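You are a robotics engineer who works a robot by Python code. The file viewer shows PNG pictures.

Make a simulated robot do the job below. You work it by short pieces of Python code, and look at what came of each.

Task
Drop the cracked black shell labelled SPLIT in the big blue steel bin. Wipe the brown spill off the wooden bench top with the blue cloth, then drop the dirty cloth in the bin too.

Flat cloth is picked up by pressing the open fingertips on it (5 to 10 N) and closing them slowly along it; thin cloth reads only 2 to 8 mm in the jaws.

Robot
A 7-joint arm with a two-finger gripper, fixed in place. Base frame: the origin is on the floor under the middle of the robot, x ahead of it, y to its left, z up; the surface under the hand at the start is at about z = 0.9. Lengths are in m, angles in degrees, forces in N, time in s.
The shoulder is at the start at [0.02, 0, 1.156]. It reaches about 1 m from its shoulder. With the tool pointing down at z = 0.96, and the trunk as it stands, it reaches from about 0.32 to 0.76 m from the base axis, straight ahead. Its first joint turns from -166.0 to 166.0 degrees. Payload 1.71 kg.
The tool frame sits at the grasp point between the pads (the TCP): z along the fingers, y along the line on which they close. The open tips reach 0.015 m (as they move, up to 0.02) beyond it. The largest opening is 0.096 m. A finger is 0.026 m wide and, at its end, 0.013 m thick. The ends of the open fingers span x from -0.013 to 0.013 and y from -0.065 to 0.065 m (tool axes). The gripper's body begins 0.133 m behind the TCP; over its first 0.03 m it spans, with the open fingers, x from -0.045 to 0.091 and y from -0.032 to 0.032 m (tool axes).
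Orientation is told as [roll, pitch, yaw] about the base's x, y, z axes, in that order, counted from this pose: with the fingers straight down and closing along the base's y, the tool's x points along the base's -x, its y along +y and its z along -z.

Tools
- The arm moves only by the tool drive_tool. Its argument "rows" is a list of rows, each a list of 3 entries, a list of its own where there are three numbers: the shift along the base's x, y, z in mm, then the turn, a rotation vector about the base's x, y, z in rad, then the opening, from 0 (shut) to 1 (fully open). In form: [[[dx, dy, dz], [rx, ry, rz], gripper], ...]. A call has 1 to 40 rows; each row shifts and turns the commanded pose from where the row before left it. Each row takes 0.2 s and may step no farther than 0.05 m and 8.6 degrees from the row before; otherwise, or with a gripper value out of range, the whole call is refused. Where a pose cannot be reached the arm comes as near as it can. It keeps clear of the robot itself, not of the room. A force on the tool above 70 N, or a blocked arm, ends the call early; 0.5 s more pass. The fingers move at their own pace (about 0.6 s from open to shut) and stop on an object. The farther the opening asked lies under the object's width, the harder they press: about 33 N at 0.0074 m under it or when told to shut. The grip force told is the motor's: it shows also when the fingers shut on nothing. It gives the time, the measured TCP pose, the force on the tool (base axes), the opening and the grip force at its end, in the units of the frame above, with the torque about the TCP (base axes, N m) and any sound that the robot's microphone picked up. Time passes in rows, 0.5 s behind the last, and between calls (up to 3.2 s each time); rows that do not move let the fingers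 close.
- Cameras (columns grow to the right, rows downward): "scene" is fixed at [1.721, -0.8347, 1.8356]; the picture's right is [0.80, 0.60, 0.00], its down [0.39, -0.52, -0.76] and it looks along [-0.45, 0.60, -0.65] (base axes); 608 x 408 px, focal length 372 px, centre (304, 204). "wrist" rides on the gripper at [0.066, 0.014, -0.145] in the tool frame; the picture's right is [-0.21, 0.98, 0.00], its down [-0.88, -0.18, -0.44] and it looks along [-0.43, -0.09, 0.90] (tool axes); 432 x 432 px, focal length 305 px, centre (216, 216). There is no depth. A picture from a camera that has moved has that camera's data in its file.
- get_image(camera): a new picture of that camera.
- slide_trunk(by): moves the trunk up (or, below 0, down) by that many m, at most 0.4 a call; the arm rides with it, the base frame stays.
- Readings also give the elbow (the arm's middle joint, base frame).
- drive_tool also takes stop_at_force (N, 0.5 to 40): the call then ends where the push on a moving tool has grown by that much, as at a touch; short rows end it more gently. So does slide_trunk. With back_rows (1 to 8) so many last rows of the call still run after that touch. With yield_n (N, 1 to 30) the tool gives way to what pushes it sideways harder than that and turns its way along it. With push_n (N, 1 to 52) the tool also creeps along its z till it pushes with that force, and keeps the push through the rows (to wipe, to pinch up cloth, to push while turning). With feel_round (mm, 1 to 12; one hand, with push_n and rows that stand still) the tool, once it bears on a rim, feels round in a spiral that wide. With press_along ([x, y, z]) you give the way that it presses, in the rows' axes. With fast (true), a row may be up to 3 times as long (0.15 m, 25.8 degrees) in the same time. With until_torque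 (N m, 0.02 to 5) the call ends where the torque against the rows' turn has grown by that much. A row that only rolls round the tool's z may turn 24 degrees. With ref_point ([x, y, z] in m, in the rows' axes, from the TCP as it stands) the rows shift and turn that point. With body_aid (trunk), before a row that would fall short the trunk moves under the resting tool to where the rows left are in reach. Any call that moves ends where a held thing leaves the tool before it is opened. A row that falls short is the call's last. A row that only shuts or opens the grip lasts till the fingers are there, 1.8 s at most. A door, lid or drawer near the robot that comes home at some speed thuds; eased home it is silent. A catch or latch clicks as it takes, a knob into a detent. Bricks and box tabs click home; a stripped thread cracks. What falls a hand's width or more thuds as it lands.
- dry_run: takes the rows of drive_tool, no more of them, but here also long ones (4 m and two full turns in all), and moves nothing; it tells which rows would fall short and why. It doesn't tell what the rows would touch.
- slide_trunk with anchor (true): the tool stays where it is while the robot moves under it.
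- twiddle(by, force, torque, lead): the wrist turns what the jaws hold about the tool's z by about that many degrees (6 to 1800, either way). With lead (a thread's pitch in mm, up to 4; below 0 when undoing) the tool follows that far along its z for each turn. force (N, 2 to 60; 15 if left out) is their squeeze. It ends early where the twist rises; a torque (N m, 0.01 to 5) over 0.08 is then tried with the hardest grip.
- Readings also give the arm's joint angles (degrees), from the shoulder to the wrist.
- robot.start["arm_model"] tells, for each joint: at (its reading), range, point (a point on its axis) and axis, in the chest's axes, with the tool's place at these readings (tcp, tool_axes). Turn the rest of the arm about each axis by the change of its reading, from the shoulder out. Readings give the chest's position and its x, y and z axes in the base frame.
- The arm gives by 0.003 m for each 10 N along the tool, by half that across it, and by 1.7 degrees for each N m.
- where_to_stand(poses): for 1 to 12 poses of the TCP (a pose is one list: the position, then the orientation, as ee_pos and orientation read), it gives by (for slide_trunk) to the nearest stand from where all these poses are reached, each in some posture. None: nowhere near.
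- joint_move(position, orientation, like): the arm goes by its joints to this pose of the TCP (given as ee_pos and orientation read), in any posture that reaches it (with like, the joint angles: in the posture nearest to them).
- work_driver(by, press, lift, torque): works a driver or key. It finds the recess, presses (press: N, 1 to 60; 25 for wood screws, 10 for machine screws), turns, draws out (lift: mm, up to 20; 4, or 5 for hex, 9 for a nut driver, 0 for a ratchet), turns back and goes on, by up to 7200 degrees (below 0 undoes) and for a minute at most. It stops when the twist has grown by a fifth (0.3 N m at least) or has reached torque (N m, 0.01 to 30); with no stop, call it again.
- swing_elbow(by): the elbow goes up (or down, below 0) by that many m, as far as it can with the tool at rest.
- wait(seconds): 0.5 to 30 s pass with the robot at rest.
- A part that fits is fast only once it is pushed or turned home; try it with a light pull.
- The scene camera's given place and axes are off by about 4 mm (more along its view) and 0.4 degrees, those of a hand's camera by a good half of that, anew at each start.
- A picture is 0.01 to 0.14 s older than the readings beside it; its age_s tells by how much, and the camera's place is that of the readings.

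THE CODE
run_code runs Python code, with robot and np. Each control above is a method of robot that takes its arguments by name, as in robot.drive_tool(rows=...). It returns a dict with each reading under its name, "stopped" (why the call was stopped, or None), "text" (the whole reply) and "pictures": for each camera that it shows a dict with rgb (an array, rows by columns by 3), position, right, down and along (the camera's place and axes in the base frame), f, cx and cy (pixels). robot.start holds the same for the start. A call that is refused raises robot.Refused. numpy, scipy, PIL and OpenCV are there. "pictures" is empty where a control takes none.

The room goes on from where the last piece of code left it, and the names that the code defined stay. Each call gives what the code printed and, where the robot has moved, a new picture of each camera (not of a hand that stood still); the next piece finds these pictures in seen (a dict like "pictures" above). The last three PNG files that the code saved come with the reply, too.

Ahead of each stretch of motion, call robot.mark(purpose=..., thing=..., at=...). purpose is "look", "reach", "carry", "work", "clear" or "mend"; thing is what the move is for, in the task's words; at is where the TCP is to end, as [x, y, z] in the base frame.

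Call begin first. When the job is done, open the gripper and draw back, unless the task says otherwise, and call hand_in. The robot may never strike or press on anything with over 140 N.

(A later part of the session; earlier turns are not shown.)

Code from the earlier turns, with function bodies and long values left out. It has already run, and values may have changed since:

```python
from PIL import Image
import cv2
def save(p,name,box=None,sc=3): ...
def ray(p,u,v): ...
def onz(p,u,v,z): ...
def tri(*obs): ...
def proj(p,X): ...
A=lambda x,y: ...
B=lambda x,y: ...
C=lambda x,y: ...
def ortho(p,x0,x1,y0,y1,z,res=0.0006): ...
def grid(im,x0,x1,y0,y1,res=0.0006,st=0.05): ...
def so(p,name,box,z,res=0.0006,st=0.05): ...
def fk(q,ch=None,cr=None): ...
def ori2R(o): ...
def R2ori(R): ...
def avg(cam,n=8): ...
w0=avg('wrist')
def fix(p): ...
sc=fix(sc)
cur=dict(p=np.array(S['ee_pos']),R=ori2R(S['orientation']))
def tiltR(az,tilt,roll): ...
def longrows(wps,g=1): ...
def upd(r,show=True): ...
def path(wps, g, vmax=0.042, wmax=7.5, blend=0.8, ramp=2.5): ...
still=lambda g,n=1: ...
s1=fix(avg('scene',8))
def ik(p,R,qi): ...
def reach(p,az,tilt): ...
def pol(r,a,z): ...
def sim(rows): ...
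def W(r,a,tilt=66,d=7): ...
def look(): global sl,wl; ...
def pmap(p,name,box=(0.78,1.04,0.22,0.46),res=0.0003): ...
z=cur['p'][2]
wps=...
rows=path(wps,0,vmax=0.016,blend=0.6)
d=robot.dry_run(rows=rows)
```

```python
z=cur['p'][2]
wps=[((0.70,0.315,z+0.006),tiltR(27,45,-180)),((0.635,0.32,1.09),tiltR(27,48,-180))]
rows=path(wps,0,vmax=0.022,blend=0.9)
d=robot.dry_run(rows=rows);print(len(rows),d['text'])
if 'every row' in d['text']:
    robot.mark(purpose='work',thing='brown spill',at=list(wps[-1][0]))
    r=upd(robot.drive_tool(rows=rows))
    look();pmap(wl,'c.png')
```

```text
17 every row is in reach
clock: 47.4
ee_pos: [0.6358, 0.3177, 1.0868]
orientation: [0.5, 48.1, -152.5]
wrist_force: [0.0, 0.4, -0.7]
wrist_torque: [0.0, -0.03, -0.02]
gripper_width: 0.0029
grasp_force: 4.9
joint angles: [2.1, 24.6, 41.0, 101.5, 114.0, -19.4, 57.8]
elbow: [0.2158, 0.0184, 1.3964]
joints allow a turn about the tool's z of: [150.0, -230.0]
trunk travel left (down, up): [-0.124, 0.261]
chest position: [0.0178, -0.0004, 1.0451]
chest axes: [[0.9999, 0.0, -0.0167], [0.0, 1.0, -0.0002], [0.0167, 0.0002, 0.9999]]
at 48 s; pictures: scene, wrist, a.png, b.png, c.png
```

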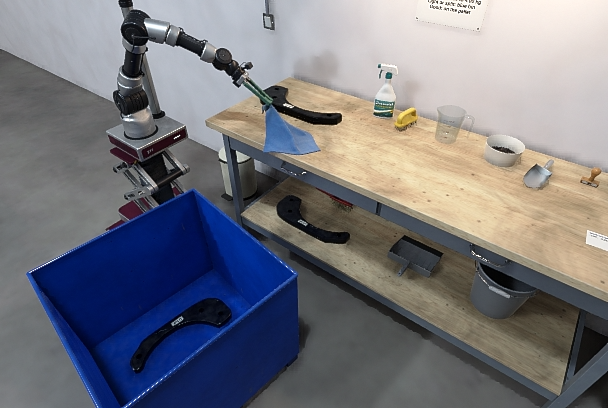

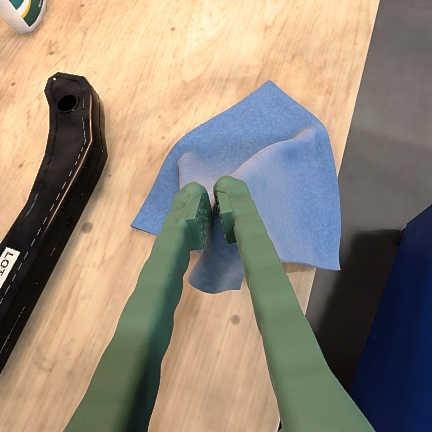

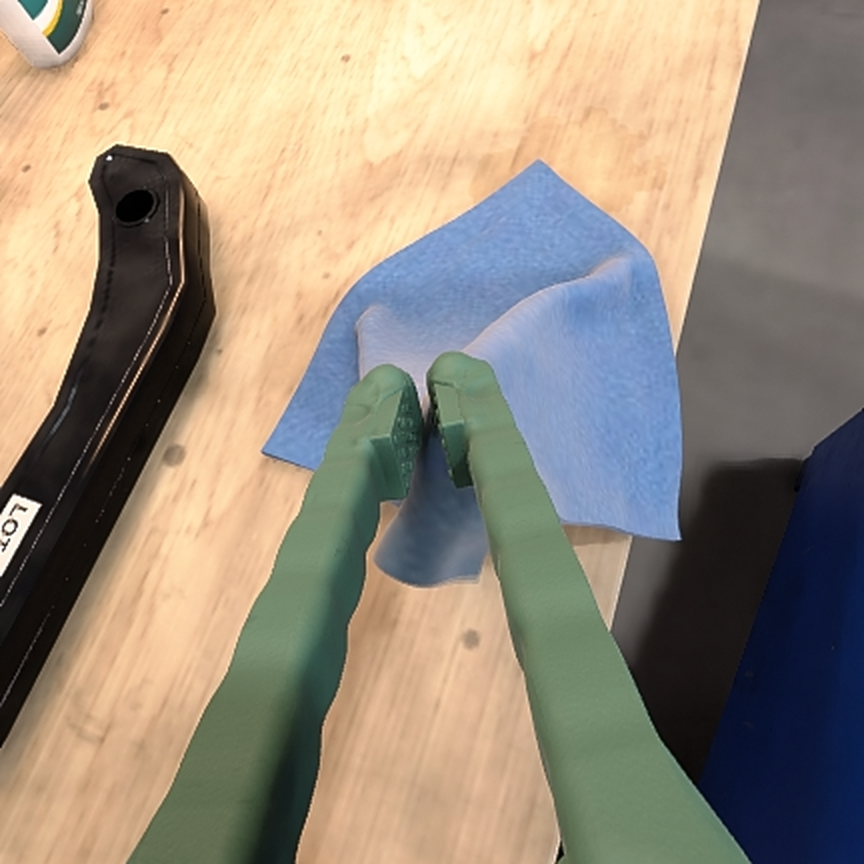

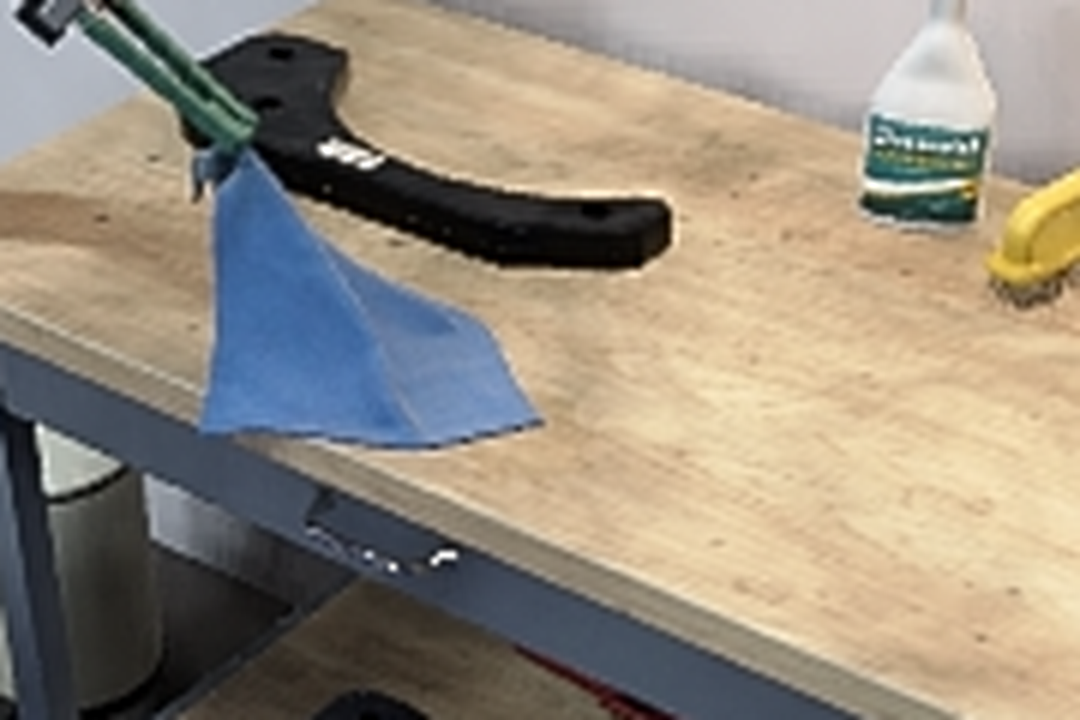

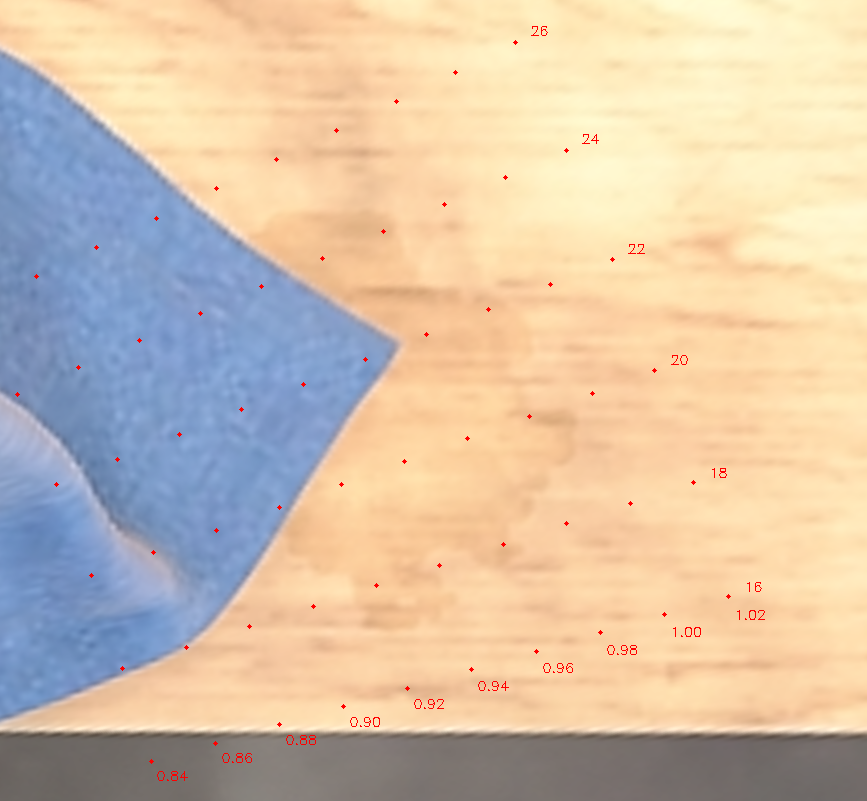

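```python
wl=avg('wrist',12);sl=fix(avg('scene',16))
box=(0.74,1.06,0.22,0.46)
def ratio(p,res=0.0004):
    im=ortho(p,*box,0.9,res).astype(float)+1;return im
a=ratio(wl);b=ratio(sl);b0=ratio(s1)
def show(x,lo,hi,name): Image.fromarray(grid(np.repeat((np.clip((x-lo)/(hi-lo),0,1)*255).astype(np.uint8)[...,None],3,2),*box,0.0004,0.05)).save(name)
show(np.log(a[...,2]/a[...,1]),-0.4,-0.15,'a.png')
show(np.log(b[...,2]/b[...,0]),-0.55,-0.25,'b.png')
show(np.log(b[...,2]/b[...,0])-np.log(b0[...,2]/b0[...,0]),-0.12,0.12,'c.png')
def samp(p,x,y):
    u,v=proj(p,[x,y,0.9]);u=int(u);v=int(v);return np.asarray(p['rgb'],float)[v-1:v+2,u-1:u+2].mean((0,1)).round()
for xy in ((0.92,0.33),(0.935,0.34),(0.90,0.31),(0.88,0.39),(0.90,0.28),(0.98,0.32),(0.97,0.28),(0.96,0.38),(0.86,0.255)):
    print(xy,samp(wl,*xy),samp(sl,*xy),samp(s1,*xy),samp(w0,*xy))
```

```text
(0.92, 0.33) [254. 221. 169.] [207. 177. 140.] [114.  62.  32.] [131.  56.  14.]
(0.935, 0.34) [249. 208. 160.] [208. 179. 141.] [119.  73.  38.] [141.  70.  23.]
(0.9, 0.31) [253. 216. 165.] [209. 181. 144.] [159. 118.  82.] [154.  82.  24.]
(0.88, 0.39) [242. 194. 148.] [192. 169. 137.] [185. 157. 125.] [49. 72. 60.]
(0.9, 0.28) [250. 209. 162.] [202. 174. 140.] [208. 181. 149.] [249. 209. 166.]
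(0.98, 0.32) [251. 213. 169.] [207. 181. 148.] [206. 180. 147.] [241. 196. 154.]
(0.97, 0.28) [253. 219. 172.] [213. 186. 152.] [213. 186. 152.] [249. 208. 164.]
(0.96, 0.38) [255. 235. 186.] [212. 185. 149.] [211. 184. 148.] [55. 82. 69.]
(0.86, 0.255) [250. 212. 171.] [199. 178. 149.] [211. 187. 156.] [243. 200. 159.]
at 48 s; pictures: a.png, b.png, c.png
```

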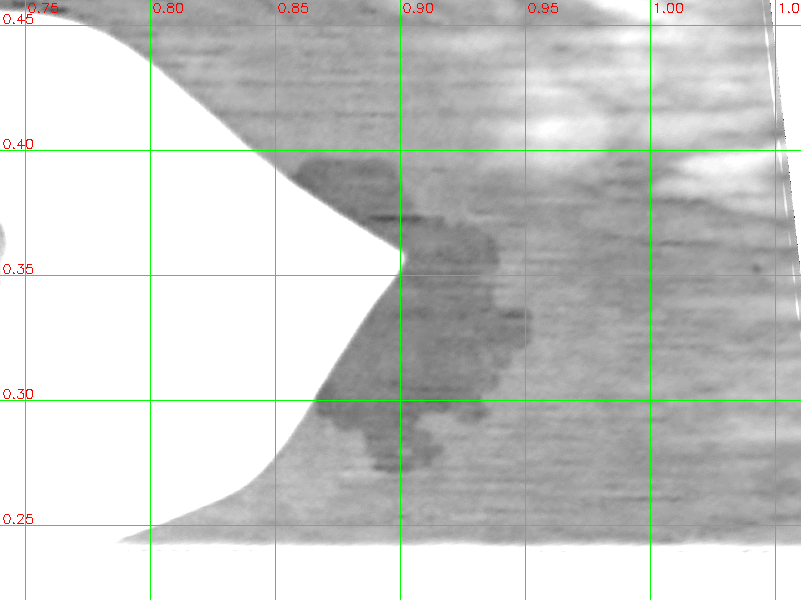

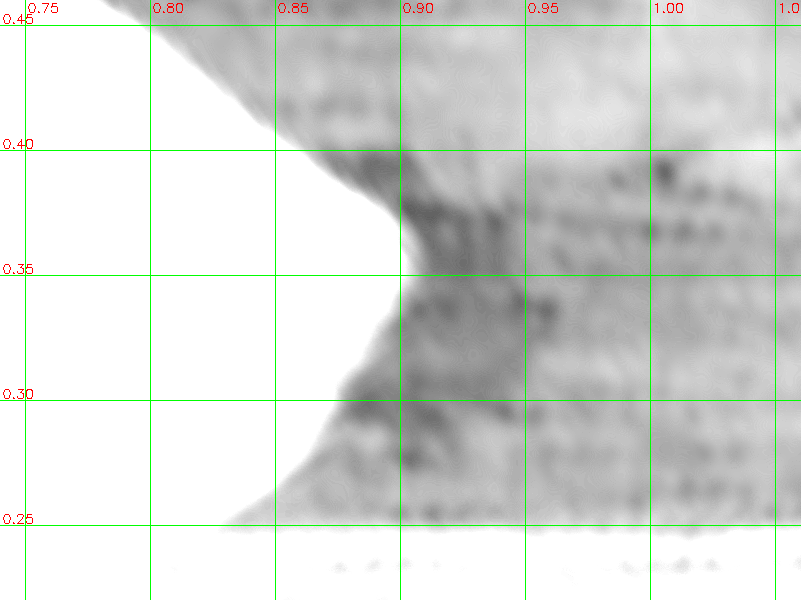

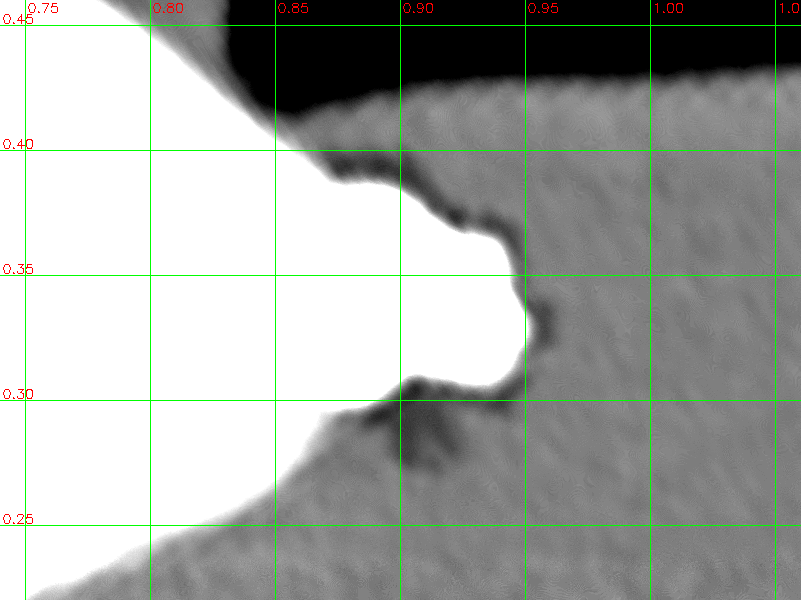

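```python
def prof(p):
    im=np.asarray(p['rgb'],np.float32);out=[]
    for rr_ in np.arange(0.85,1.03,0.005):
        uv=proj(p,np.array([pol(rr_,a_,0.9) for a_ in np.arange(19.3,21.6,0.1)])).astype(np.float32)
        c=cv2.remap(im,uv[None,:,0]-.5,uv[None,:,1]-.5,cv2.INTER_LINEAR)[0].mean(0);out.append((round(rr_,3),round(float(np.log(c[2]/c[1])),3)))
    return [(float(a),b) for a,b in out]
wA,sA=wl,sl
print(prof(wA))
wps=[((0.64,0.30,1.27),tiltR(27,42,-180))]
rows=path(wps,0,vmax=0.03,blend=0.9)
d=robot.dry_run(rows=rows);print(len(rows),d['text'])
if 'every row' in d['text']:
    robot.mark(purpose='carry',thing='dirty cloth',at=[0.72,-0.40,0.75])
    r=upd(robot.drive_tool(rows=rows))
    wl=avg('wrist',12);sl=fix(avg('scene',16))
    save(wl,'a.png',None,2);save(sl,'b.png',(230,80,410,200),6)
    a=ratio(wl);show(np.log(a[...,2]/a[...,1]),-0.4,-0.15,'c.png');print(prof(wl))
```

```text
[(0.85, 0.182), (0.855, 0.178), (0.86, 0.185), (0.865, 0.228), (0.87, 0.252), (0.875, 0.263), (0.88, 0.267), (0.885, 0.263), (0.89, 0.254), (0.895, 0.207), (0.9, 0.154), (0.905, 0.102), (0.91, 0.044), (0.915, -0.011), (0.92, -0.063), (0.925, -0.117), (0.93, -0.161), (0.935, -0.204), (0.94, -0.24), (0.945, -0.264), (0.95, -0.271), (0.955, -0.274), (0.96, -0.271), (0.965, -0.273), (0.97, -0.273), (0.975, -0.271), (0.98, -0.268), (0.985, -0.26), (0.99, -0.247), (0.995, -0.239), (1.0, -0.24), (1.005, -0.239), (1.01, -0.242), (1.015, -0.245), (1.02, -0.251), (1.025, -0.253), (1.03, -0.252)]
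9 every row is in reach
clock: 50.5
ee_pos: [0.6388, 0.2992, 1.2697]
orientation: [-0.1, 42.2, -153.2]
wrist_force: [-0.1, 0.4, 0.2]
wrist_torque: [0.01, 0.0, 0.01]
gripper_width: 0.0029
grasp_force: 5.1
joint angles: [12.5, 27.0, 64.2, 70.9, 139.7, -55.8, 23.4]
elbow: [0.2195, -0.0097, 1.3977]
joints allow a turn about the tool's z of: [160.0, -200.0]
trunk travel left (down, up): [-0.124, 0.261]
chest position: [0.0177, -0.0005, 1.0451]
chest axes: [[0.9999, 0.0, -0.0165], [0.0, 1.0, 0.0], [0.0165, 0.0, 0.9999]]
[(0.85, -0.223), (0.855, -0.224), (0.86, -0.235), (0.865, -0.232), (0.87, -0.226), (0.875, -0.23), (0.88, -0.231), (0.885, -0.241), (0.89, -0.257), (0.895, -0.259), (0.9, -0.259), (0.905, -0.266), (0.91, -0.27), (0.915, -0.263), (0.92, -0.26), (0.925, -0.258), (0.93, -0.259), (0.935, -0.259), (0.94, -0.259), (0.945, -0.257), (0.95, -0.257), (0.955, -0.261), (0.96, -0.263), (0.965, -0.262), (0.97, -0.262), (0.975, -0.262), (0.98, -0.262), (0.985, -0.26), (0.99, -0.253), (0.995, -0.247), (1.0, -0.237), (1.005, -0.24), (1.01, -0.239), (1.015, -0.242), (1.02, -0.243), (1.025, -0.247), (1.03, -0.251)]
at 54 s; pictures: scene, wrist, a.png, b.png, c.png
```

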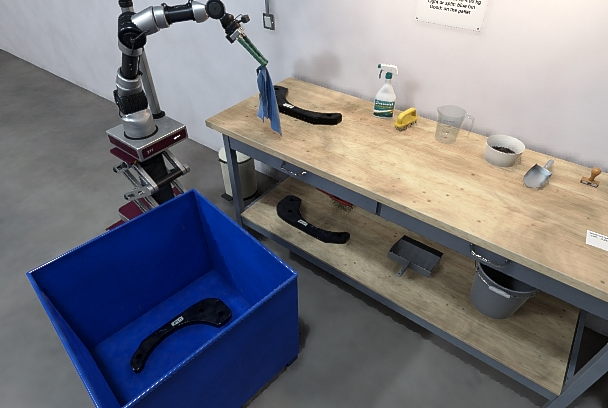

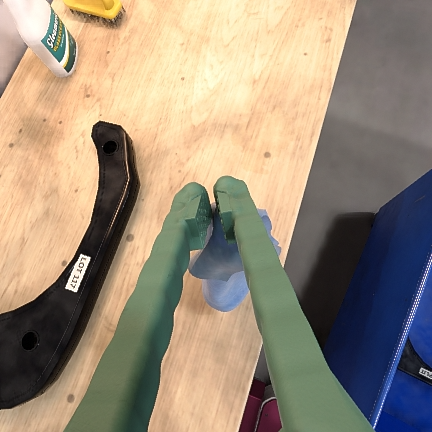

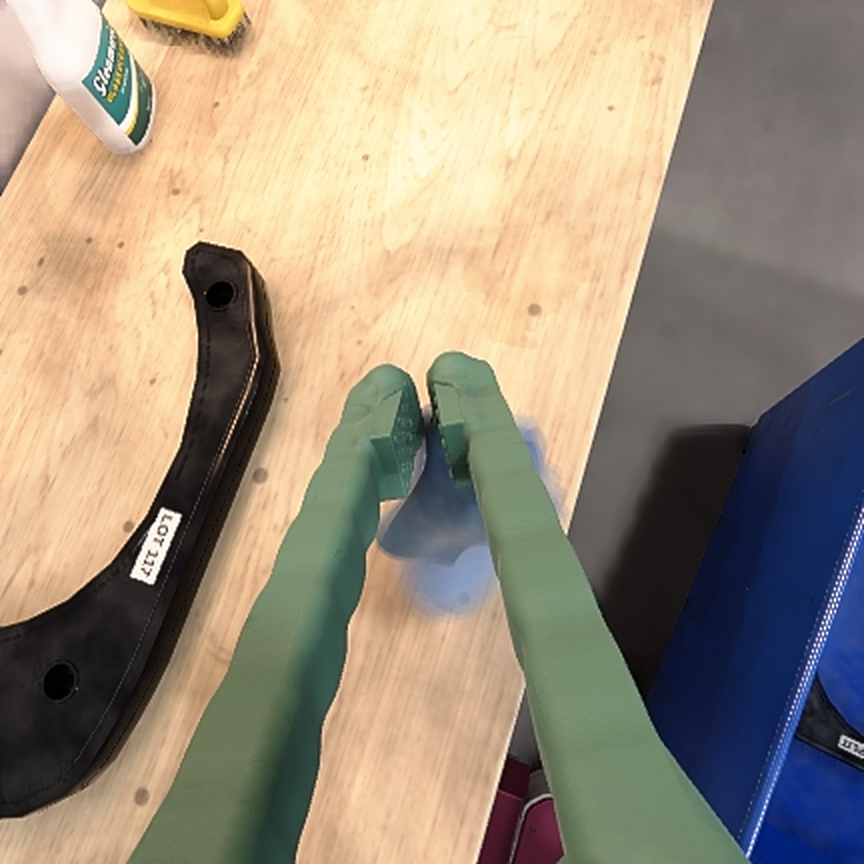

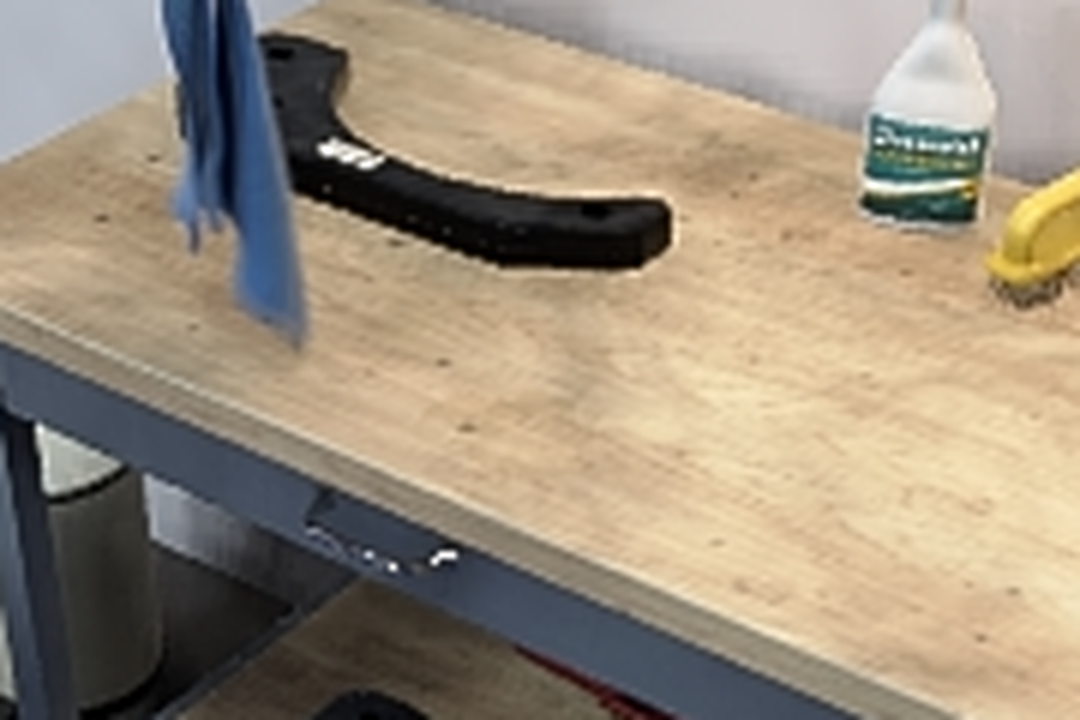

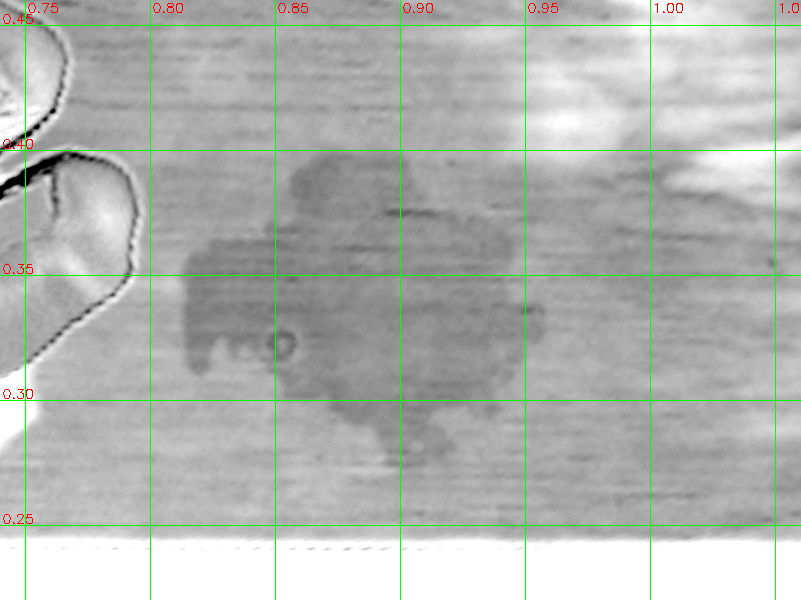

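```python
wB=wl
r=upd(robot.wait(seconds=4),False);print(r['clock'])
wl=avg('wrist',8)
def contrast(p):
    d=dict(prof(p));return np.mean([d[k] for k in d if 0.955<=k<=0.98])-np.mean([d[k] for k in d if 1.0<=k<=1.015]),np.mean([d[k] for k in d if 0.895<=k<=0.93])-np.mean([d[k] for k in d if 0.85<=k<=0.875])
print(contrast(wA),contrast(wB),contrast(wl))
a=ratio(wl);show(np.log(a[...,2]/a[...,1]),-0.4,-0.15,'c.png');save(wl,'a.png',(150,50,350,250),4)
```

```text
61.0
(np.float64(-0.030166666666666675), np.float64(-0.19529166666666664)) (np.float64(-0.02250000000000002), np.float64(-0.03341666666666673)) (np.float64(-0.004500000000000032), np.float64(-0.012666666666666632))
at 61 s; pictures: scene, wrist, c.png, a.png
```

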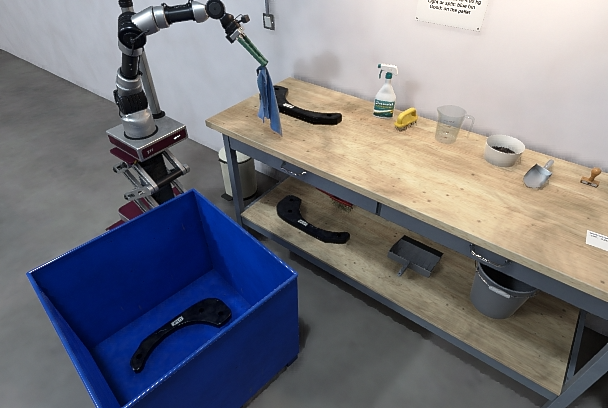

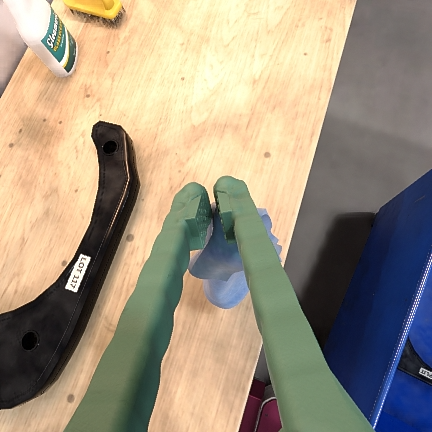

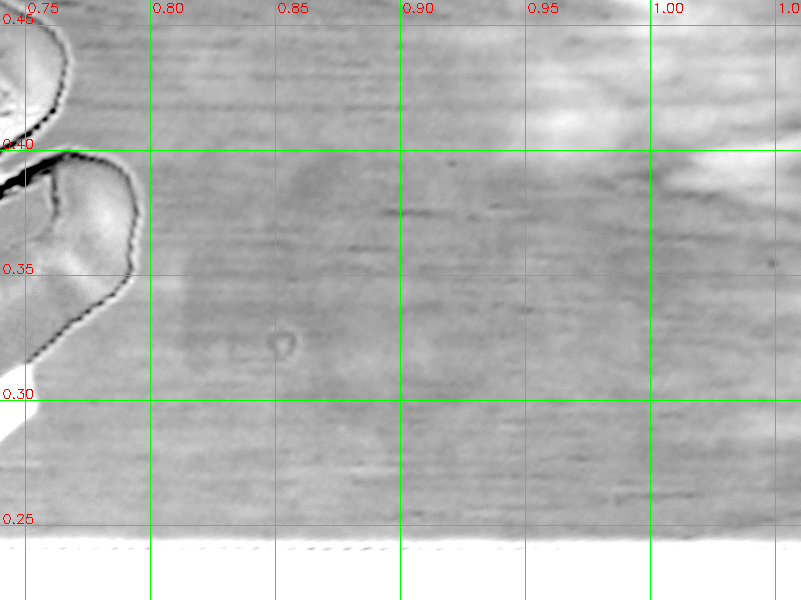

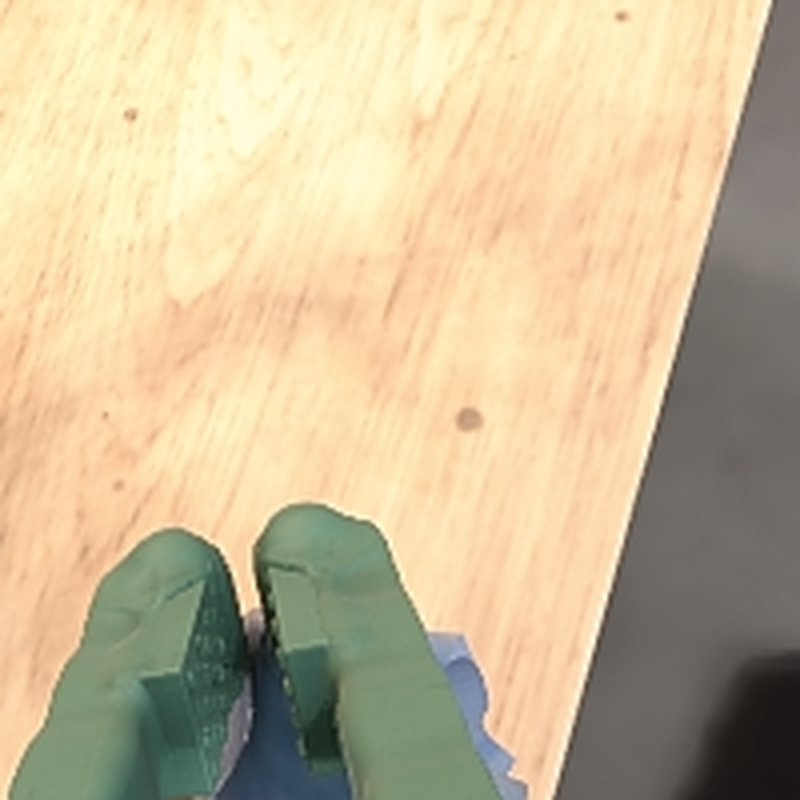

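```python
wps=[((0.69,0.08,1.25),tiltR(12,44,-180)),((0.71,-0.36,1.06),tiltR(-17,48,-180)),((0.71,-0.40,0.80),tiltR(-19,48,-180))]
rows=path(wps,0,vmax=0.04,blend=1.3)
d=robot.dry_run(rows=rows);print(len(rows),d['text'])
if 'every row' in d['text']:
    robot.mark(purpose='carry',thing='dirty cloth',at=[0.71,-0.40,0.80])
    r=upd(robot.drive_tool(rows=rows))
```

```text
29 every row is in reach
clock: 67.3
ee_pos: [0.7073, -0.4014, 0.7995]
orientation: [0.0, 47.9, 160.8]
wrist_force: [-0.7, -0.3, 0.3]
wrist_torque: [-0.01, -0.02, 0.01]
gripper_width: 0.0023
grasp_force: 3.9
joint angles: [37.3, 58.2, 4.4, 84.7, 135.9, 13.7, 30.2]
elbow: [0.3087, -0.2165, 1.2243]
joints allow a turn about the tool's z of: [180.0, -300.0]
trunk travel left (down, up): [-0.124, 0.261]
chest position: [0.0174, -0.0004, 1.0447]
chest axes: [[0.9999, 0.0, -0.0168], [0.0, 1.0, 0.0], [0.0168, 0.0, 0.9999]]
at 67 s; pictures: scene, wrist
```

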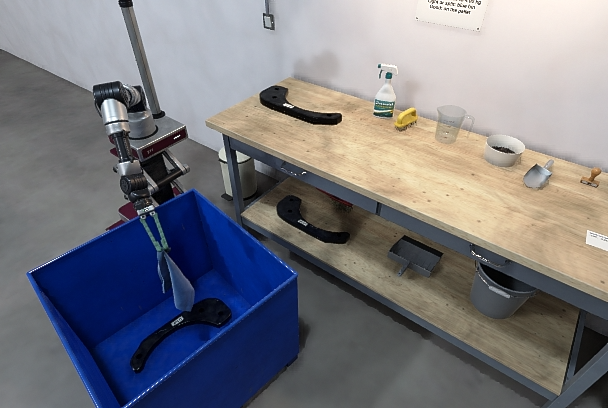

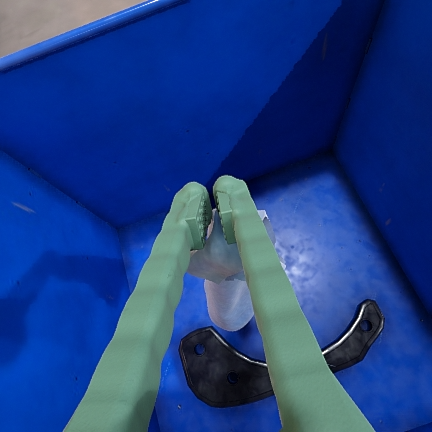

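```python
robot.mark(purpose='clear',thing='dirty cloth',at=[0.66,-0.37,1.0])
rows=still(1,2)+path([((0.66,-0.37,1.0),tiltR(-19,46,-180))],1,vmax=0.04)
d=robot.dry_run(rows=rows);print(len(rows),d['text'])
r=upd(robot.drive_tool(rows=rows))
sl=fix(avg('scene',8));wl=avg('wrist',3)
save(sl,'a.png',None,2);save(wl,'b.png',None,2)
Image.fromarray(np.clip(np.abs(sl['rgb'].astype(int)-sc['rgb'].astype(int))*3,0,255).astype(np.uint8)).resize((1216,816)).save('c.png')
```

```text
10 every row is in reach
clock: 70.6
ee_pos: [0.6614, -0.3666, 0.9989]
orientation: [-0.1, 46.2, 161.0]
wrist_force: [0.1, -0.3, 0.4]
wrist_torque: [0.02, 0.0, -0.04]
gripper_width: 0.096
grasp_force: 0.1
joint angles: [59.2, 37.9, 36.9, 94.8, 130.5, -10.2, 27.1]
elbow: [0.1813, -0.2221, 1.3429]
joints allow a turn about the tool's z of: [170.0, -220.0]
trunk travel left (down, up): [-0.124, 0.261]
chest position: [0.0173, -0.0005, 1.0445]
chest axes: [[0.9999, 0.0, -0.0166], [0.0, 1.0, 0.0002], [0.0166, -0.0002, 0.9999]]
at 71 s; pictures: scene, wrist, a.png, b.png, c.png
```

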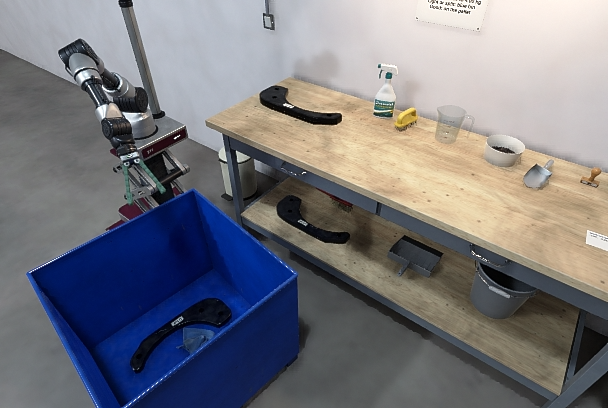

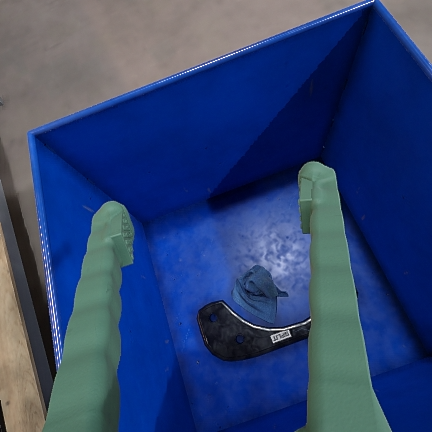

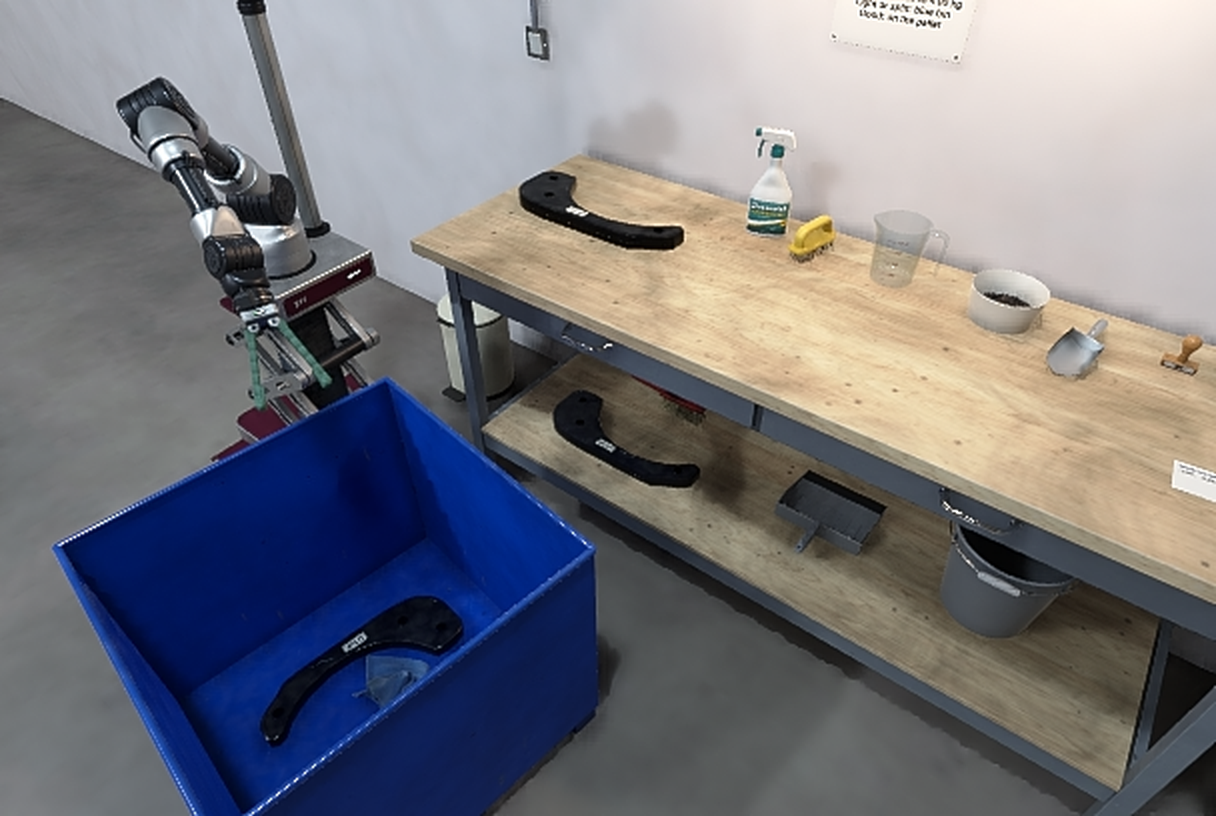

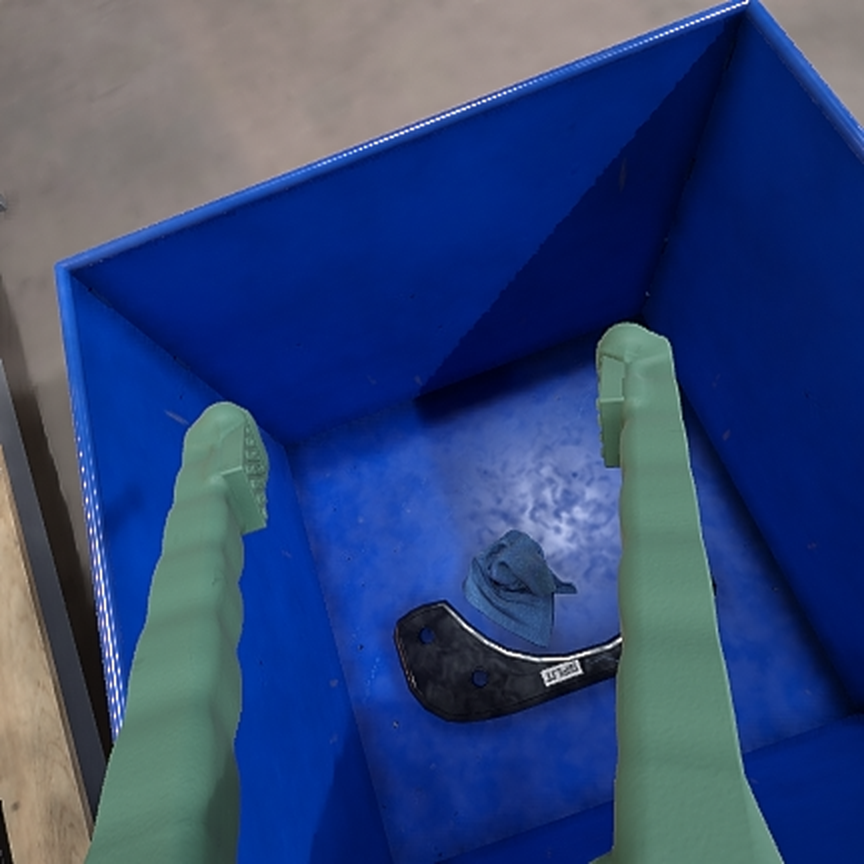

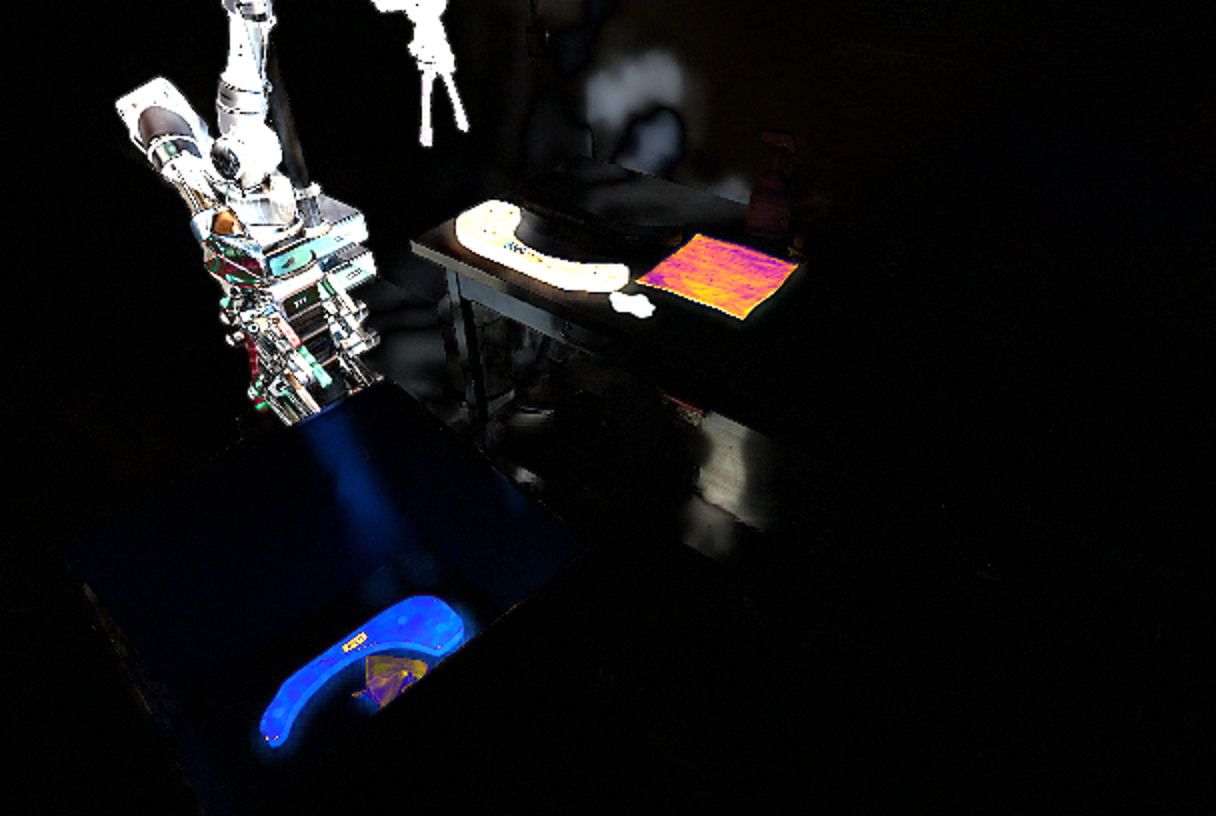

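Request:
hand_in()

```text
Handed in.
```

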